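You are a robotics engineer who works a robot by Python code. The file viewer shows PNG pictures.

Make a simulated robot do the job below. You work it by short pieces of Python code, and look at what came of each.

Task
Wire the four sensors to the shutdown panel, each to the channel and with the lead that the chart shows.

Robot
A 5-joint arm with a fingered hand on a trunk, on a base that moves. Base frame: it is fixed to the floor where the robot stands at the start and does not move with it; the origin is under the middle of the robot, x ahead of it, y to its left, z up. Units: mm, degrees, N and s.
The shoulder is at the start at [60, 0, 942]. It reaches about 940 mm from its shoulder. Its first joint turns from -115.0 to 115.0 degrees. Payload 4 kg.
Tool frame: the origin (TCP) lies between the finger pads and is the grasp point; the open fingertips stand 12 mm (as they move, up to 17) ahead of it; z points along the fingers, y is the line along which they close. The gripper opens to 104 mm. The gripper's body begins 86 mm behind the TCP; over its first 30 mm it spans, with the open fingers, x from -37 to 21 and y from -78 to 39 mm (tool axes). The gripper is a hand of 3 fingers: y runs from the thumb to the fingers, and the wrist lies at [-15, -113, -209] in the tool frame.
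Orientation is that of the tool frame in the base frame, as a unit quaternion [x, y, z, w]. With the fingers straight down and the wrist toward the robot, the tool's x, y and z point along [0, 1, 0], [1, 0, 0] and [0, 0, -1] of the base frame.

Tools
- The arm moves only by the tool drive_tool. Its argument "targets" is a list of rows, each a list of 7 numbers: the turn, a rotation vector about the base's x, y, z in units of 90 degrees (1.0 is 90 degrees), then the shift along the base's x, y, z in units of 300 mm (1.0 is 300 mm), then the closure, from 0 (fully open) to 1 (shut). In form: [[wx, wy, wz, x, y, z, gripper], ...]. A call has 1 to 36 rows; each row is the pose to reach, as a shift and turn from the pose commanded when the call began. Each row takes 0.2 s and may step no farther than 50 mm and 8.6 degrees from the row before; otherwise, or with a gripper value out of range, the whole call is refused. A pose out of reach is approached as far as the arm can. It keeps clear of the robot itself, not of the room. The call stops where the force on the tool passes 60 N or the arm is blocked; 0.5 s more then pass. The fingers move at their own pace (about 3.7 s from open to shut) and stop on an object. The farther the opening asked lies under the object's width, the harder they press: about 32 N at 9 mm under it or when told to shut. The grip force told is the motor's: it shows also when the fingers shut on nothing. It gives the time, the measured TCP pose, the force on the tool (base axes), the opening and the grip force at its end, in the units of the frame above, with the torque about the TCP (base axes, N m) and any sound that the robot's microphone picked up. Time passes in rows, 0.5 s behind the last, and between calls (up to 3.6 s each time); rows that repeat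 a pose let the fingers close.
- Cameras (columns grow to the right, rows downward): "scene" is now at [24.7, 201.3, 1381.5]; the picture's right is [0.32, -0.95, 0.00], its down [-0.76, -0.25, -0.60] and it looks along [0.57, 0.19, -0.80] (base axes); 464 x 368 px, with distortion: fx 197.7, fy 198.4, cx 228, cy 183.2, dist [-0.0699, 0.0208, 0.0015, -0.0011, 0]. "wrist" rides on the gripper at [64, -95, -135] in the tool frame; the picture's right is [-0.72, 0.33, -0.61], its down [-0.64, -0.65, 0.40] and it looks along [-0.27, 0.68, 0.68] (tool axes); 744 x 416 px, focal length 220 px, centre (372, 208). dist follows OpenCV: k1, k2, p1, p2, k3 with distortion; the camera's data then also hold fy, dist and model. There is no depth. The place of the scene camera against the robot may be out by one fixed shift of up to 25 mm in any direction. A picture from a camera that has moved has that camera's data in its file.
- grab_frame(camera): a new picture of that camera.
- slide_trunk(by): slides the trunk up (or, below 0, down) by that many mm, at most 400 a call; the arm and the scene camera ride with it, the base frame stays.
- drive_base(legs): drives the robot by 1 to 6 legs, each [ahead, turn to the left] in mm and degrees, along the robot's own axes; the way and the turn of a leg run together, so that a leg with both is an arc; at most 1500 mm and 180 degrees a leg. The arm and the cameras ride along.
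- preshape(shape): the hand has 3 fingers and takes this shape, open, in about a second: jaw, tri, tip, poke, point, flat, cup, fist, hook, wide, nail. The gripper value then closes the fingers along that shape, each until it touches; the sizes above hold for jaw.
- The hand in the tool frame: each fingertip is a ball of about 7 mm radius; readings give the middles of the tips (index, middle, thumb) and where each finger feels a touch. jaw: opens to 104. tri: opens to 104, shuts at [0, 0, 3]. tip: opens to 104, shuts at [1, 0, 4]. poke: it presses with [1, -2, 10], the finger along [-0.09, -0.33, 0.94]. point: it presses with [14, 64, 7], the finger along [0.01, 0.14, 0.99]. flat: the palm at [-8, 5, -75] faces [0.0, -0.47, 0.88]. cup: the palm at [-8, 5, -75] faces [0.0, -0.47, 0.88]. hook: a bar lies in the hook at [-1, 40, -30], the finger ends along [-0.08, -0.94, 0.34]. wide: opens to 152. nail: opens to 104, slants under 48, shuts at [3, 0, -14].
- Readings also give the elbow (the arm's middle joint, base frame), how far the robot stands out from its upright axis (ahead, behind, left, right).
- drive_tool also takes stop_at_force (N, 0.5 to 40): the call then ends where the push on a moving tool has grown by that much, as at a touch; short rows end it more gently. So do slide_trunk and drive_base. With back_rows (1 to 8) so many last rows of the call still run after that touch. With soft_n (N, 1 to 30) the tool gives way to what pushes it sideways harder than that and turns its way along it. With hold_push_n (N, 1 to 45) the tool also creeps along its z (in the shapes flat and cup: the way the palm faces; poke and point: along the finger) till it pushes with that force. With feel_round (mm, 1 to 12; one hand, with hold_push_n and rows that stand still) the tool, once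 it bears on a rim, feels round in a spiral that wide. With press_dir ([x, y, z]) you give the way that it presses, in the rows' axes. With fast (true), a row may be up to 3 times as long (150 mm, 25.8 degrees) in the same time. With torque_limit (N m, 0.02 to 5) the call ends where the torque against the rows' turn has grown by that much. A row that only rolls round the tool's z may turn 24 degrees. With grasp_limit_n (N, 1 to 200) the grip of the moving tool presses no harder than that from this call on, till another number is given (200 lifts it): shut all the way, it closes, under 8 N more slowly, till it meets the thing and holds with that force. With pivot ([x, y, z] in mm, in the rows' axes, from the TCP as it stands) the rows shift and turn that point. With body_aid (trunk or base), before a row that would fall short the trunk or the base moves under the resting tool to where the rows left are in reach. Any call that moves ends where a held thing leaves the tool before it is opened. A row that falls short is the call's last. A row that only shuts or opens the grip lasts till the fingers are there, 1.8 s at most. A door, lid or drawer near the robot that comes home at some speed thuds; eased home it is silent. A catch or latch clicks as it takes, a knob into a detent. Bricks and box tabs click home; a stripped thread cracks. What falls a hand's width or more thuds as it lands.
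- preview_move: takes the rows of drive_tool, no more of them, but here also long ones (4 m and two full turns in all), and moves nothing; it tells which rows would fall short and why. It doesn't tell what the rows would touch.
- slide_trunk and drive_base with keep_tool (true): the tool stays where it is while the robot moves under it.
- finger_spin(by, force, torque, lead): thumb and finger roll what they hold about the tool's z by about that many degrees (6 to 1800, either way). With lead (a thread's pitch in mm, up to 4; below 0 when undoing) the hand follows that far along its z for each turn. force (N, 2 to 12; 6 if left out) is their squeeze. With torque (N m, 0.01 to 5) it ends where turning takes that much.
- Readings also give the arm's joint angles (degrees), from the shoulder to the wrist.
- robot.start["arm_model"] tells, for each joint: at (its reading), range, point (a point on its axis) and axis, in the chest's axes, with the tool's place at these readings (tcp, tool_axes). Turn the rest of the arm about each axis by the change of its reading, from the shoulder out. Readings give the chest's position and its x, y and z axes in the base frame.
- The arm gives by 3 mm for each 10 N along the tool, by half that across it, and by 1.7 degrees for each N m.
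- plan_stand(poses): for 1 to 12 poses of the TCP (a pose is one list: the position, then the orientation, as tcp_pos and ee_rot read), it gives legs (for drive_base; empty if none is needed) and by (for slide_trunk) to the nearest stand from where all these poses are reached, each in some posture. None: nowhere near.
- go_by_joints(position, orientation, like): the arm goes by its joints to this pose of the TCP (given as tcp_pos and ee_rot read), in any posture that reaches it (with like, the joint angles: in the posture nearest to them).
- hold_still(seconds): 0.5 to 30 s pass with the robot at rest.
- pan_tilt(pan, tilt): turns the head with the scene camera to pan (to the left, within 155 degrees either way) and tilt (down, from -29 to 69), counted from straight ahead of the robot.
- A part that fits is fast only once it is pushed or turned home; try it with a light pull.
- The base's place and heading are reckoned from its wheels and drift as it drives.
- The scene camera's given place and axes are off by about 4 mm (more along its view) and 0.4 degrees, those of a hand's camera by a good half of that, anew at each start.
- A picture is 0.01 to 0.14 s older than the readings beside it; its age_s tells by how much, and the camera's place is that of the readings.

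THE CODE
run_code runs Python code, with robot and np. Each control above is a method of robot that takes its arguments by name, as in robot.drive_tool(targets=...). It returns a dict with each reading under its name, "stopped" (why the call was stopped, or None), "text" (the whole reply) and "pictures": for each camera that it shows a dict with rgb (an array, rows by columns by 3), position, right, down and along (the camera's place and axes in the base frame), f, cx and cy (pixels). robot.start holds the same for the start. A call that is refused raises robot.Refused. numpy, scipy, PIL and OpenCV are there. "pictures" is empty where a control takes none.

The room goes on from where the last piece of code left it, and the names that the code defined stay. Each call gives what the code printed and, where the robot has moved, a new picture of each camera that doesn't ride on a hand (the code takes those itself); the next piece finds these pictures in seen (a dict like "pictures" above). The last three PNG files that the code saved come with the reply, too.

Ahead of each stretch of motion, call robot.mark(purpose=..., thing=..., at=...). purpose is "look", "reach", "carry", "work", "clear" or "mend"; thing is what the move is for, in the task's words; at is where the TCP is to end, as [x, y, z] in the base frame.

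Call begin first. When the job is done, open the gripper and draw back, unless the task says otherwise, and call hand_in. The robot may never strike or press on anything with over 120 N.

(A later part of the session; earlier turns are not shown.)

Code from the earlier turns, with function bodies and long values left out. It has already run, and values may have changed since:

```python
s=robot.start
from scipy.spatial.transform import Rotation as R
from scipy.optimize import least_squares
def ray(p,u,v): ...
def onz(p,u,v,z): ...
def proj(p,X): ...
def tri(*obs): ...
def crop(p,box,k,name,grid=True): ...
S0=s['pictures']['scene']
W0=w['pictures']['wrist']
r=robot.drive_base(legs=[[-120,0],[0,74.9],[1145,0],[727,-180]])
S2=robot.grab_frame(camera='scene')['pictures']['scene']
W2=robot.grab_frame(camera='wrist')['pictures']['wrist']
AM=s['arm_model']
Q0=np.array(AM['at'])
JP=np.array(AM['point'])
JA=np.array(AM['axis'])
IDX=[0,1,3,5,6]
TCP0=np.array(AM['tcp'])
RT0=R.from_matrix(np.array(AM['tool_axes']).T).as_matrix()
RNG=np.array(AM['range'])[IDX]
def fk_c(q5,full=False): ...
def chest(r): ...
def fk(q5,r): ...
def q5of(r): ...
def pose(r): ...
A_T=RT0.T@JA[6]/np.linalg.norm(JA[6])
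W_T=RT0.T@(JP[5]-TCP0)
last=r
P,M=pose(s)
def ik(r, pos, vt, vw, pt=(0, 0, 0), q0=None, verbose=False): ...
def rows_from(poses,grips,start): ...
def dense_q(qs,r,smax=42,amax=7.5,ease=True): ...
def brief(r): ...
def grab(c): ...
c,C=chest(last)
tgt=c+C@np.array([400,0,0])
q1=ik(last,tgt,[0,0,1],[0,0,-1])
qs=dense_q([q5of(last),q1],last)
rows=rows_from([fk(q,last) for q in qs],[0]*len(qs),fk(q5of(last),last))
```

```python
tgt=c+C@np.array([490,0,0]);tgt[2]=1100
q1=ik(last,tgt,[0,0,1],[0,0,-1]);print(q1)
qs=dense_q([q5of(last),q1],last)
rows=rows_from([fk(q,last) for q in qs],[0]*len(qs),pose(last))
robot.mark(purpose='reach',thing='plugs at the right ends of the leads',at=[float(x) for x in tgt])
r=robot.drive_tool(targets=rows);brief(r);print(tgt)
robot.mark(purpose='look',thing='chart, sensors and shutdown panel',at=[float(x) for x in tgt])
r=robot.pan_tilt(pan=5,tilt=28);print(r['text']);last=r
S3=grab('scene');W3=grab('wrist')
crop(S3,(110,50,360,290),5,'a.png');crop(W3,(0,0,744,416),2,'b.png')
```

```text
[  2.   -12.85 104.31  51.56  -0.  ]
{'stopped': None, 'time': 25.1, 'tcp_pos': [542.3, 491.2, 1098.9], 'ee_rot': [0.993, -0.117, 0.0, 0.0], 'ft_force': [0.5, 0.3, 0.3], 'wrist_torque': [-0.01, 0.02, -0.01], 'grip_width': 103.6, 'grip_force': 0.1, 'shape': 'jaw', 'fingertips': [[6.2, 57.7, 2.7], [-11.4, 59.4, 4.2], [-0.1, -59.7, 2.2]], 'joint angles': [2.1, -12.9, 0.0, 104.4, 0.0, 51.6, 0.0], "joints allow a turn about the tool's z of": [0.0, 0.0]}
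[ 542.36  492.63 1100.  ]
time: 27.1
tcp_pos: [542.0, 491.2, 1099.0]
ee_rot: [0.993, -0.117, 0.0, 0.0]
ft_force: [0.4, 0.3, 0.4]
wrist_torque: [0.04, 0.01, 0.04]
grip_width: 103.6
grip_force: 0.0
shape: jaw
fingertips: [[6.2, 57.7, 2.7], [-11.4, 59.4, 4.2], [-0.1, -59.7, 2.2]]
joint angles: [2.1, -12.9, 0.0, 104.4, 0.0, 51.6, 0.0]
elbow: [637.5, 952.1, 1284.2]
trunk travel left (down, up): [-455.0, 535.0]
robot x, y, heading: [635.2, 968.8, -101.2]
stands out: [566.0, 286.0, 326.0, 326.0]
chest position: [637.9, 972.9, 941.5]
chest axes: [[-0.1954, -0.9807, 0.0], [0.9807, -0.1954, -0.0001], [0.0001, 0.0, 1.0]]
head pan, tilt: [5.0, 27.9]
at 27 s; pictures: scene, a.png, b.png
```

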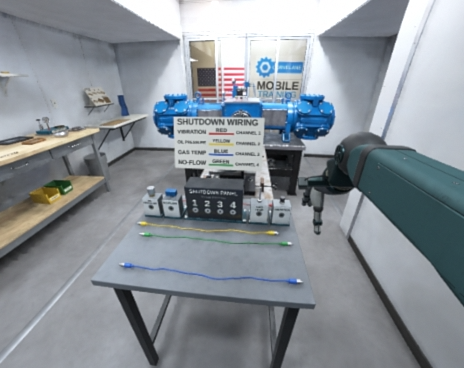

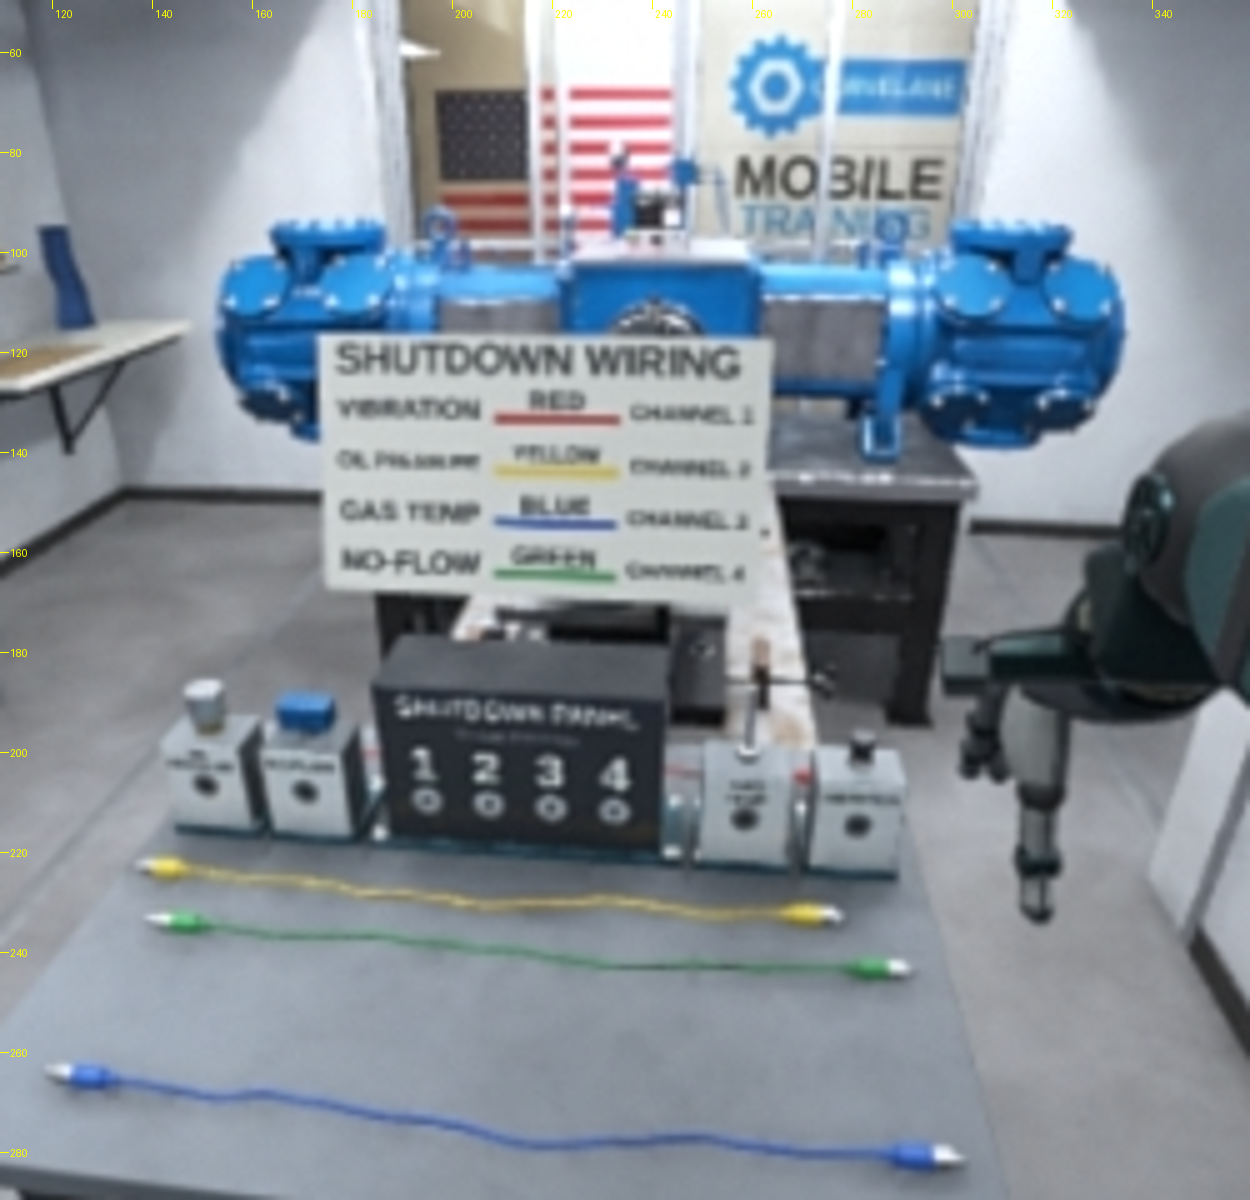

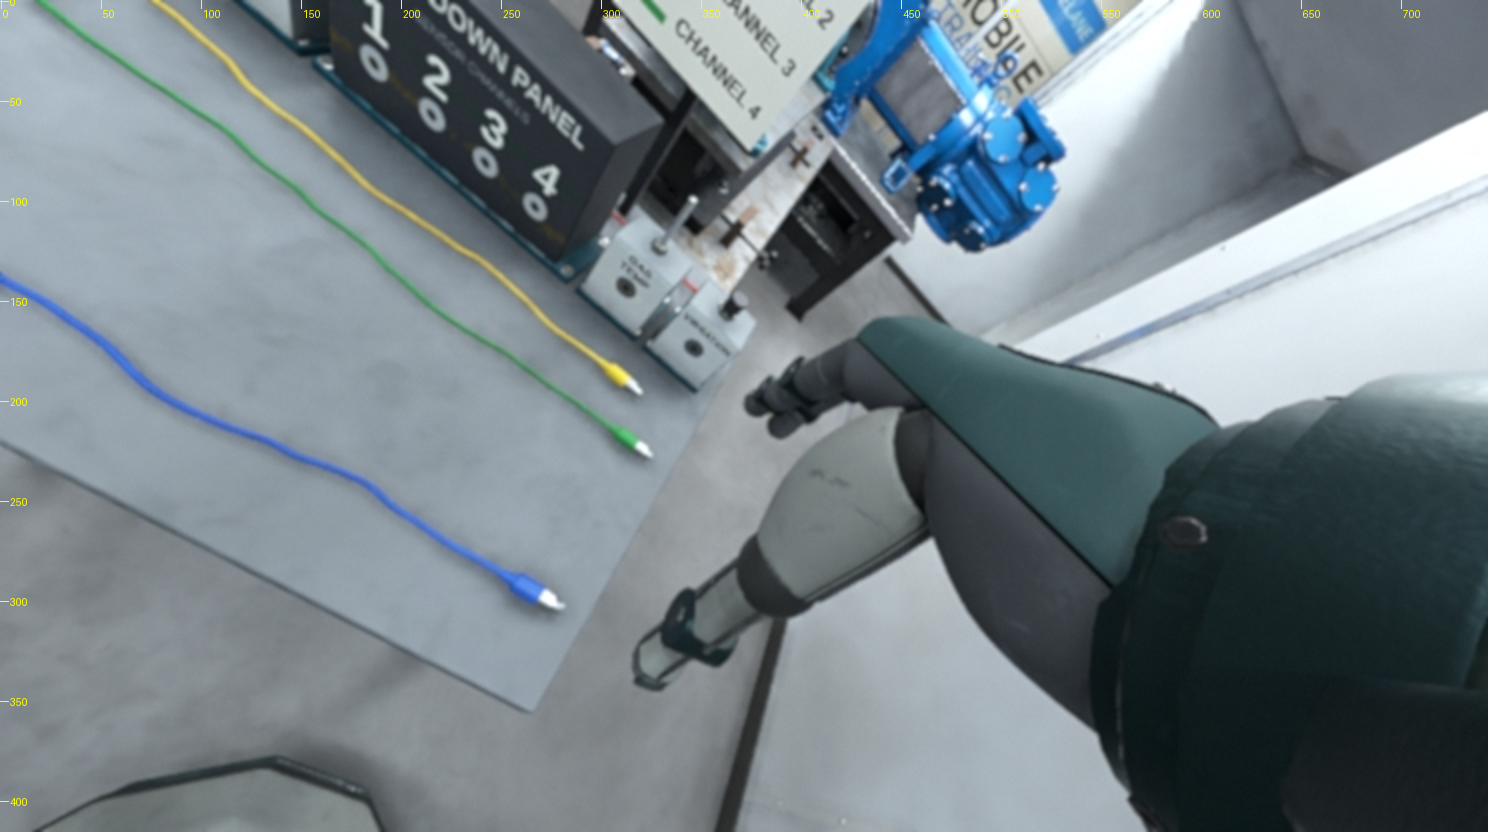

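```python
def grabn(c,n=6):
    ps=[grab(c) for _ in range(n)];p=dict(ps[-1])
    p['rgb']=np.clip(np.mean([x['rgb'].astype(float) for x in ps],0)+.5,0,255).astype(np.uint8);return p
a=grab('wrist');print(np.abs(a['rgb'].astype(float)-W3['rgb']).mean(), a['position'],W3['position'])
W3=grabn('wrist');S3=grabn('scene')
crop(W3,(235,270,305,320),16,'a.png');crop(W3,(270,90,390,240),8,'b.png');crop(W3,(150,0,340,150),7,'c.png')
```

```text
6.113622656465399 [ 625.7  568.5 1234.8] [ 625.7  568.5 1234.8]
at 27 s; pictures: a.png, b.png, c.png
```

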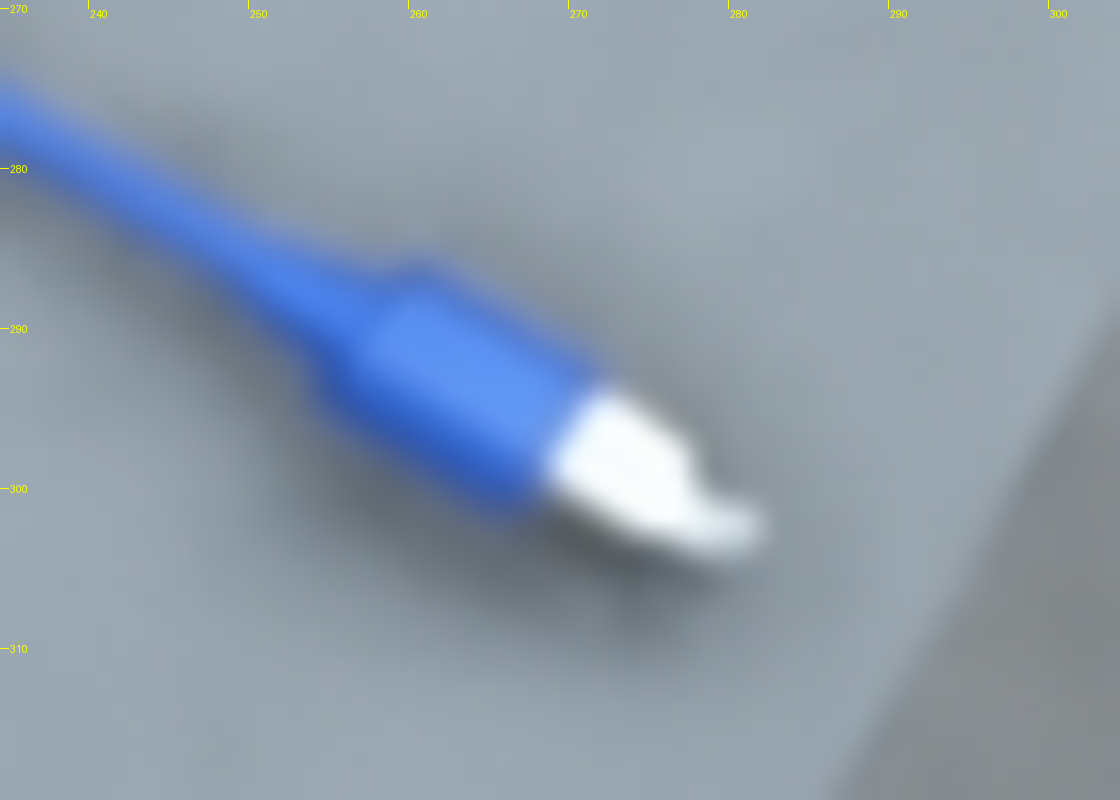

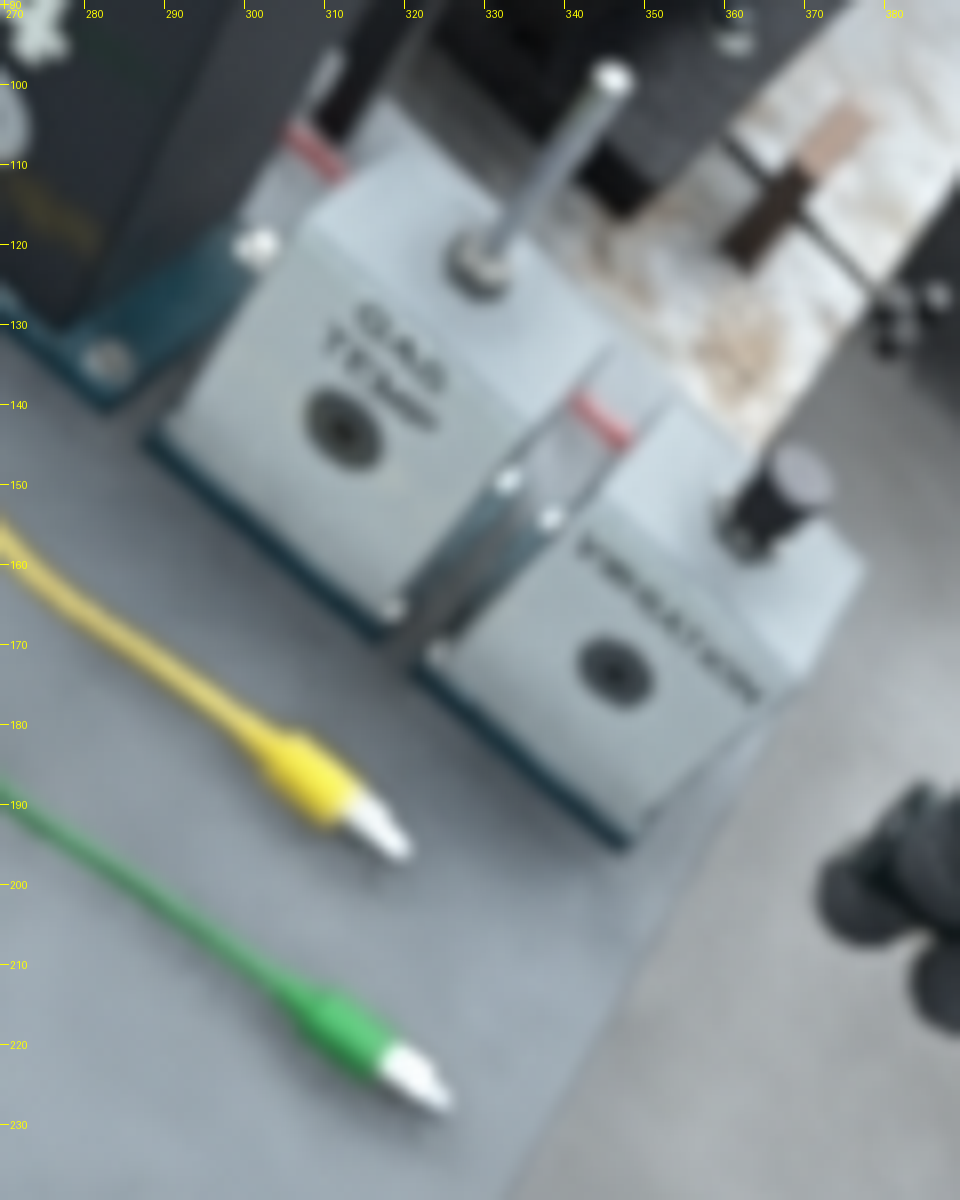

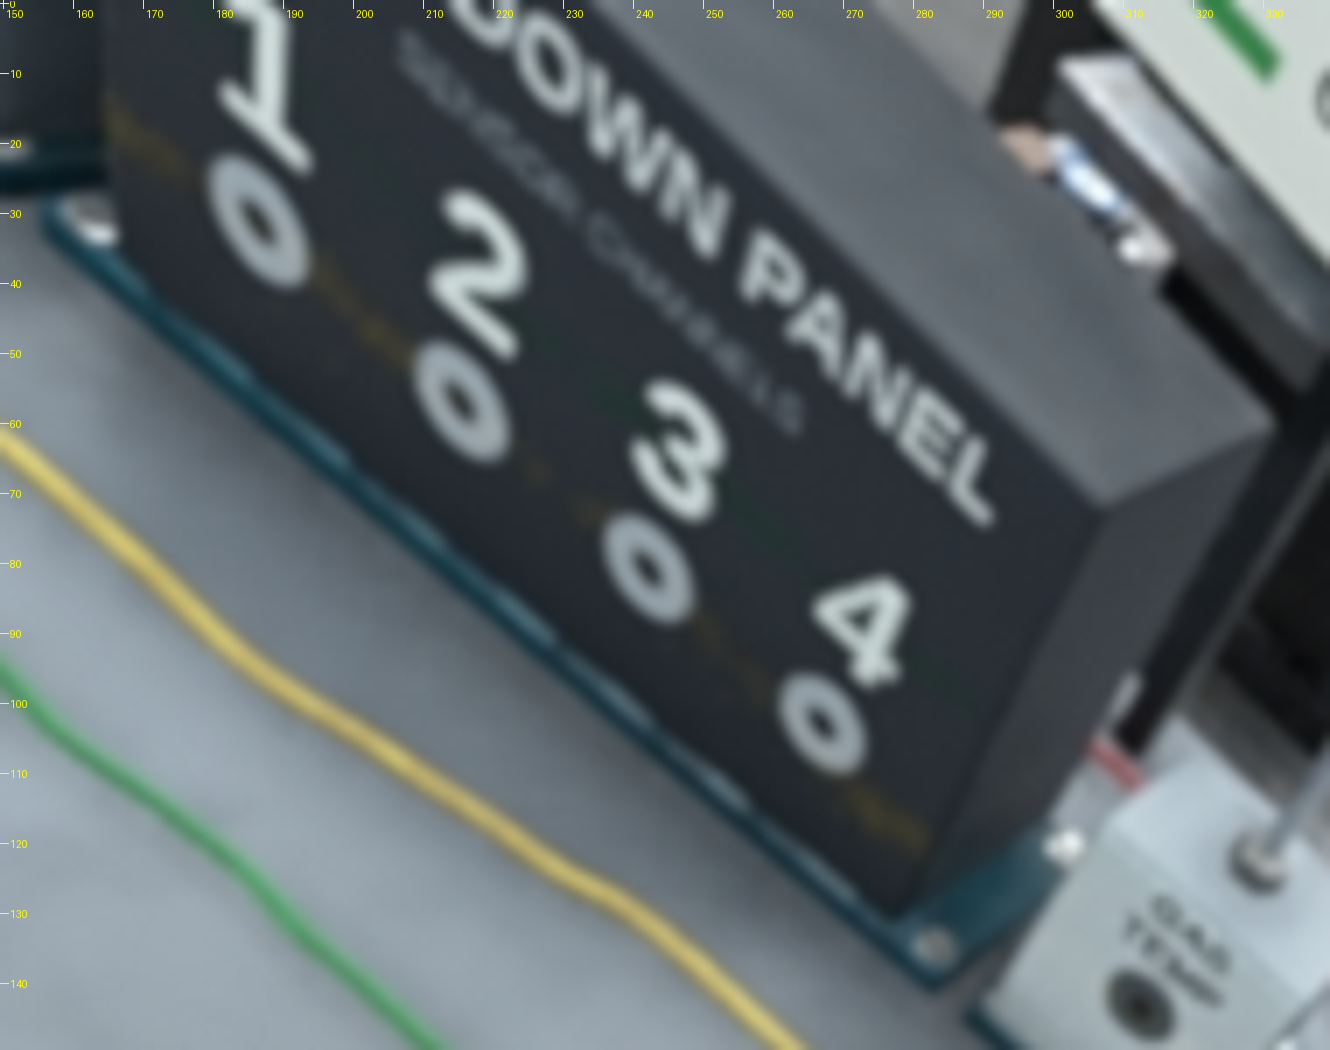

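```python
w2={'1':(430,292),'2':(431,307.5),'3':(432,324.5),'4':(433.5,342.5),'GT':(437,385),'ptl':(453.5,276.5),'ptr':(464.5,358.5),'ptrb':(483,359.5),'rod':(476,390),'yb':(413,403)}
w3={'1':(186.5,31),'2':(215.5,57),'3':(242,80.5),'4':(267,103),'GT':(312.3,143),'VIB':(346.3,173.7),'ptr':(307,71.5),'ptrb':(332,60),'rod':(346,99),'yb':(308.5,187),'gb':(312.7,218.7),'bb':(263,294),'corner':(266.5,356),'knob':(369.5,149),'chbr':(378,77)}
s3={'1':(195,209.5),'2':(207.3,210.2),'3':(219.8,210.7),'4':(232.3,211.5),'GT':(258.5,213),'VIB':(281,214.2),'ptl':(184,186.5),'ptr':(243,189.3),'ptrb':(243.3,178),'rod':(260,185),'yb':(270.5,232),'gb':(284,242.7),'bb':(292.5,280.5),'corner':(315.5,305),'knob':(282,197),'chbr':(262,170.5)}
c,C=chest(last)
for k in s3:
    ob=[(P,*d[k]) for P,d in((W2,w2),(W3,w3),(S3,s3)) if k in d]
    X,e=tri(*ob);o=f'{k} all {C.T@(X-c)+[0,0,c[2]]} {e}'
    if k in w2 and k in w3:
        X,e=tri(*ob[:2]);o+=f' wrist {C.T@(X-c)+[0,0,c[2]]} {e}'
    print(o)
crop(S3,(80,170,330,320),6,'a.png')
```

```text
1 all [798.07 404.83 878.5 ] [3.3, 2.9, 5.8] wrist [800.98 407.39 872.27] [0.0, 0.0]
2 all [796.88 346.26 878.22] [4.2, 3.1, 6.6] wrist [802.03 349.59 869.54] [0.3, 0.3]
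3 all [791.56 286.49 881.69] [5.6, 3.0, 7.6] wrist [799.39 289.98 869.98] [1.1, 1.1]
4 all [791.07 228.59 881.1 ] [5.5, 3.5, 7.8] wrist [802.71 231.85 866.  ] [0.5, 0.5]
GT all [774.13 110.26 893.63] [5.9, 3.1, 6.8] wrist [799.03 110.24 867.66] [0.7, 0.7]
VIB all [728.74  19.48 932.72] [2.9, 2.9]
ptl all [ 648.69  393.8  1089.99] [2.5, 2.5]
ptr all [ 785.36  185.4  1002.78] [7.8, 2.5, 8.8] wrist [798.43 188.65 989.52] [2.9, 2.9]
ptrb all [897.4  185.62 998.83] [7.2, 4.1, 10.4] wrist [908.42 187.85 987.18] [2.0, 2.0]
rod all [ 805.92  110.65 1011.43] [7.2, 6.7, 12.5] wrist [829.71 110.38 990.05] [1.1, 1.1]
yb all [715.83  58.8  839.81] [7.5, 4.0, 6.4] wrist [748.19  55.56 799.78] [2.4, 2.4]
gb all [641.09  12.68 862.12] [0.8, 0.8]
bb all [488.4    6.66 843.16] [0.9, 0.9]
corner all [423.72 -54.92 819.22] [2.1, 2.1]
knob all [764.82  17.72 991.5 ] [4.3, 4.3]
chbr all [ 967.92   93.39 1017.73] [3.5, 3.5]
at 27 s; pictures: a.png
```

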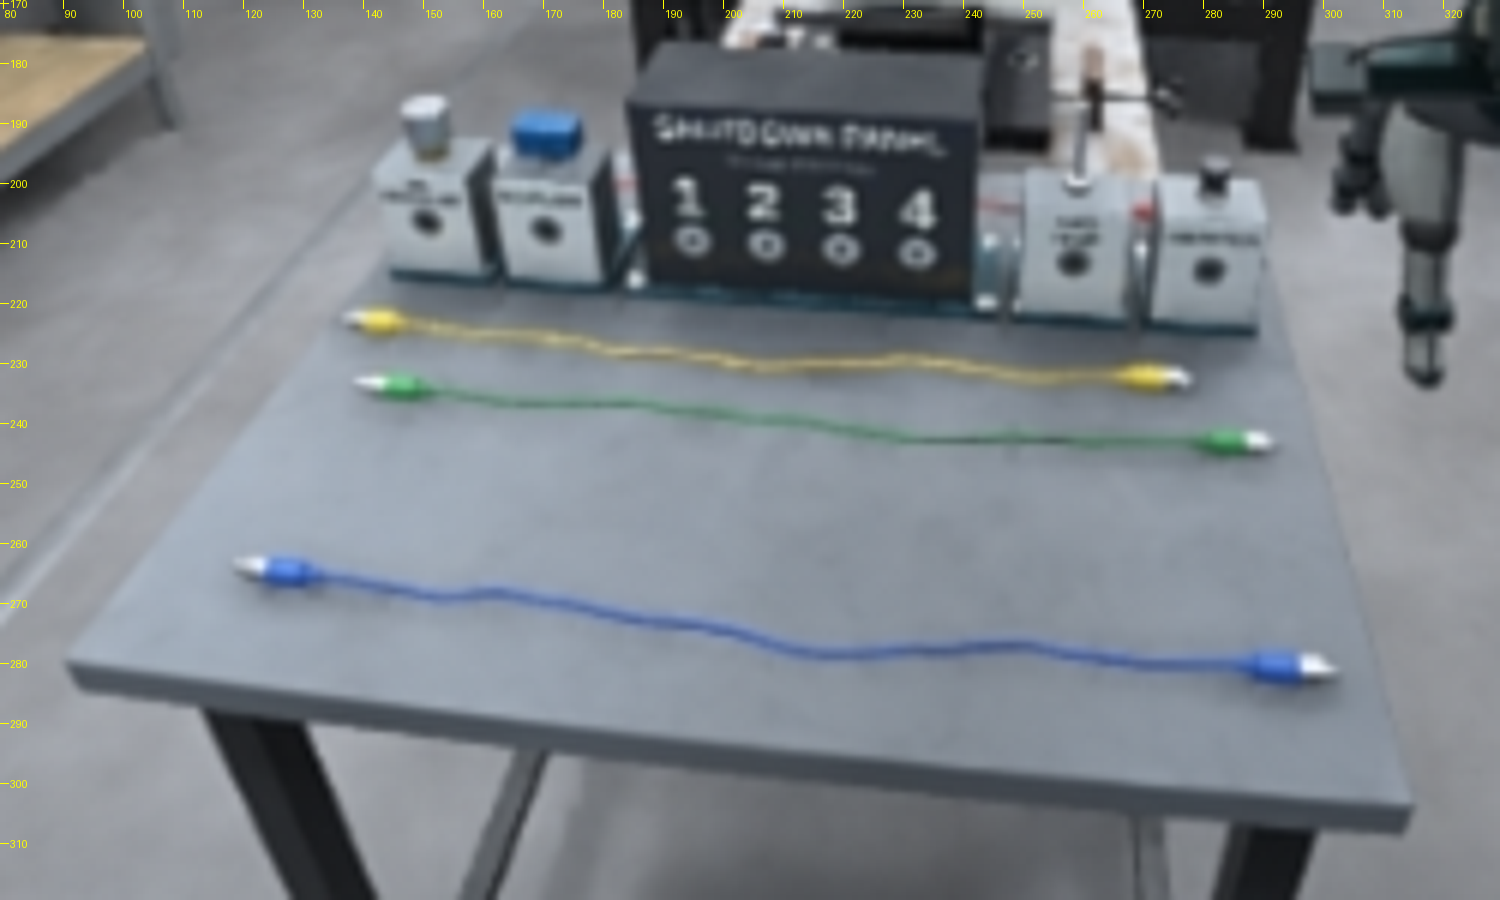

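```python
cA,CA=chest(last);rA=last
def locA(X): return CA.T@(np.array(X)-cA)+[0,0,cA[2]]
for z in (812,820):
    print(z,'W3',{k:locA(onz(W3,*w3[k],z+(9 if k!='corner' else 0)))[:2] for k in('yb','gb','bb','corner')},locA(onz(W3,0,220,z))[:2],'plates',[locA(onz(W3,u,v,z))[:2] for u,v in[(156,33),(283,141),(287,145),(316,170),(320.5,174),(347.5,196)]])
    print(z,'W2',locA(onz(W2,354,206,z))[:2],locA(onz(W2,329,415,z))[:2],locA(onz(W2,413,403,z+9))[:2],locA(onz(W2,367.5,232,z+9))[:2],'red',locA(onz(W2,454.5,407,z+9))[:2],locA(onz(W2,449,364,z+2))[:2],locA(onz(W3,309,108,z+2))[:2])
    print(z,'S3',[locA(onz(S3,u,v,z+9))[:2] for u,v in[(270.5,232),(284,242.7),(292.5,280.5),(142.5,222.5),(146.5,233.5),(127,264.5)]])
# plug size from W3
for u,v in [(250,285),(256,290.5),(269,297.5),(275.5,301),(282,303),(261,285.5),(254.5,294.5)]: print(locA(onz(W3,u,v,821))[:2])
# finger profile in tool frame
def toolcam(p,r):
    P,M=pose(r);q=dict(p);q['position']=M.T@(p['position']-P)
    for k in('right','down','along'):q[k]=M.T@p[k]
    return q
WT=toolcam(W3,last)
print(proj(WT,last['fingertips']))
crop(W3,(360,150,470,230),11,'a.png')
```

```text
812 W3 {'yb': array([729.22,  54.5 ]), 'gb': array([667.45,   5.91]), 'bb': array([493.7 ,   4.11]), 'corner': array([424.51, -54.84])} [430.88 287.68] plates [array([803.43, 469.37]), array([798.18, 166.41]), array([796.46, 153.94]), array([793.97,  65.92]), array([793.24,  51.35]), array([794.22, -37.74])]
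812 W2 [437.4  697.38] [430.47  53.68] [728.45  61.47] [507.88 597.77] red [942.41  38.41] [949.44 165.81] [961.16 189.44]
812 S3 [array([746.48,  51.73]), array([684.12,   1.06]), array([504.66,  -0.88]), array([757.56, 658.09]), array([685.91, 604.35]), array([516.06, 603.25])]
820 W3 {'yb': array([722.84,  54.74]), 'gb': array([662.26,   7.1 ]), 'bb': array([491.86,   5.33]), 'corner': array([424.03, -52.54])} [430.28 283.5 ] plates [array([795.78, 461.76]), array([790.62, 164.53]), array([788.94, 152.29]), array([786.5 ,  65.94]), array([785.78,  51.65]), array([786.74, -35.75])]
820 W2 [432.72 691.35] [425.87  55.4 ] [720.16  63.12] [502.27 592.87] red [931.5   40.35] [938.56 166.19] [950.47 187.11]
820 S3 [array([737.35,  53.46]), array([675.82,   3.45]), array([498.72,   1.54]), array([748.28, 651.82]), array([677.58, 598.79]), array([509.97, 597.7 ])]
[495.65  29.58]
[493.07  16.69]
[493.61  -7.35]
[493.88 -19.75]
[496.13 -31.08]
[503.11  14.7 ]
[487.04  14.97]
[[377.94 201.1 ]
 [390.   212.07]
 [326.72 328.48]]
at 27 s; pictures: a.png
```

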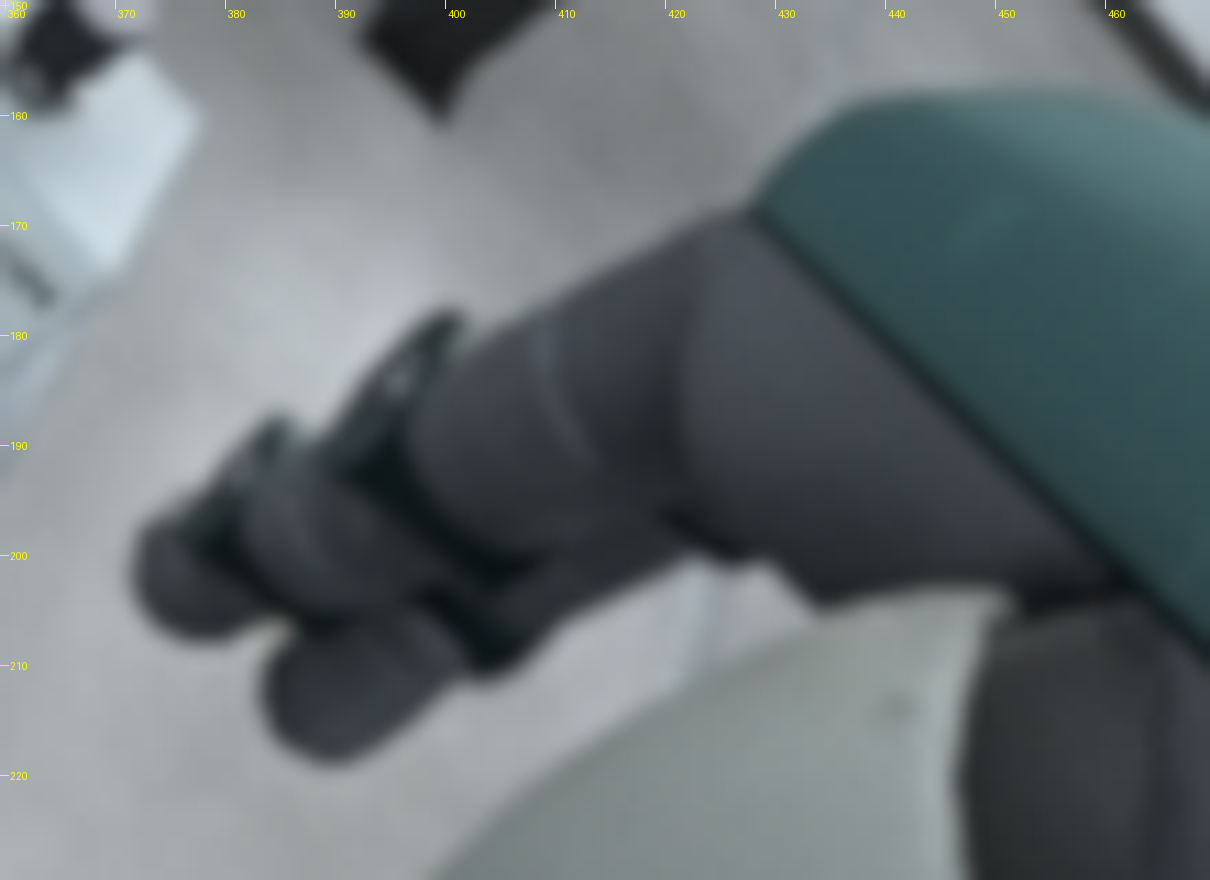

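```python
at=cA+CA@np.array([530,300,0]);at[2]=1100
robot.mark(purpose='reach',thing='yellow lead',at=[float(x) for x in at])
r=robot.drive_base(legs=[[0,82.5],[308,0],[0,-83.4]]);print(r['text'])
last=r
S4=grabn('scene');W4=grabn('wrist')
crop(S4,(150,100,450,340),4,'a.png');crop(W4,(0,0,744,416),2,'b.png');crop(W4,(200,40,440,240),6,'c.png')
print(W4['position'])
```

```text
time: 36.4
tcp_pos: [798.2, 393.0, 1100.0]
ee_rot: [0.989, -0.145, -0.001, 0.0]
ft_force: [-0.1, -0.3, -0.2]
wrist_torque: [0.04, -0.01, 0.0]
grip_width: 103.6
grip_force: 0.1
shape: jaw
fingertips: [[6.2, 57.7, 2.7], [-11.4, 59.4, 4.2], [-0.1, -59.7, 2.2]]
joint angles: [2.2, -12.9, 0.0, 104.4, 0.0, 51.6, -0.1]
elbow: [918.1, 847.2, 1283.3]
trunk travel left (down, up): [-455.0, 535.0]
robot x, y, heading: [924.9, 869.5, -104.7]
stands out: [566.0, 286.0, 326.0, 326.0]
chest position: [924.1, 866.9, 941.7]
chest axes: [[-0.2523, -0.9677, -0.0002], [0.9677, -0.2523, 0.0], [0.0, -0.0003, 1.0]]
head pan, tilt: [5.0, 27.9]
[ 886.4  464.4 1234.2]
at 36 s; pictures: scene, a.png, b.png, c.png
```

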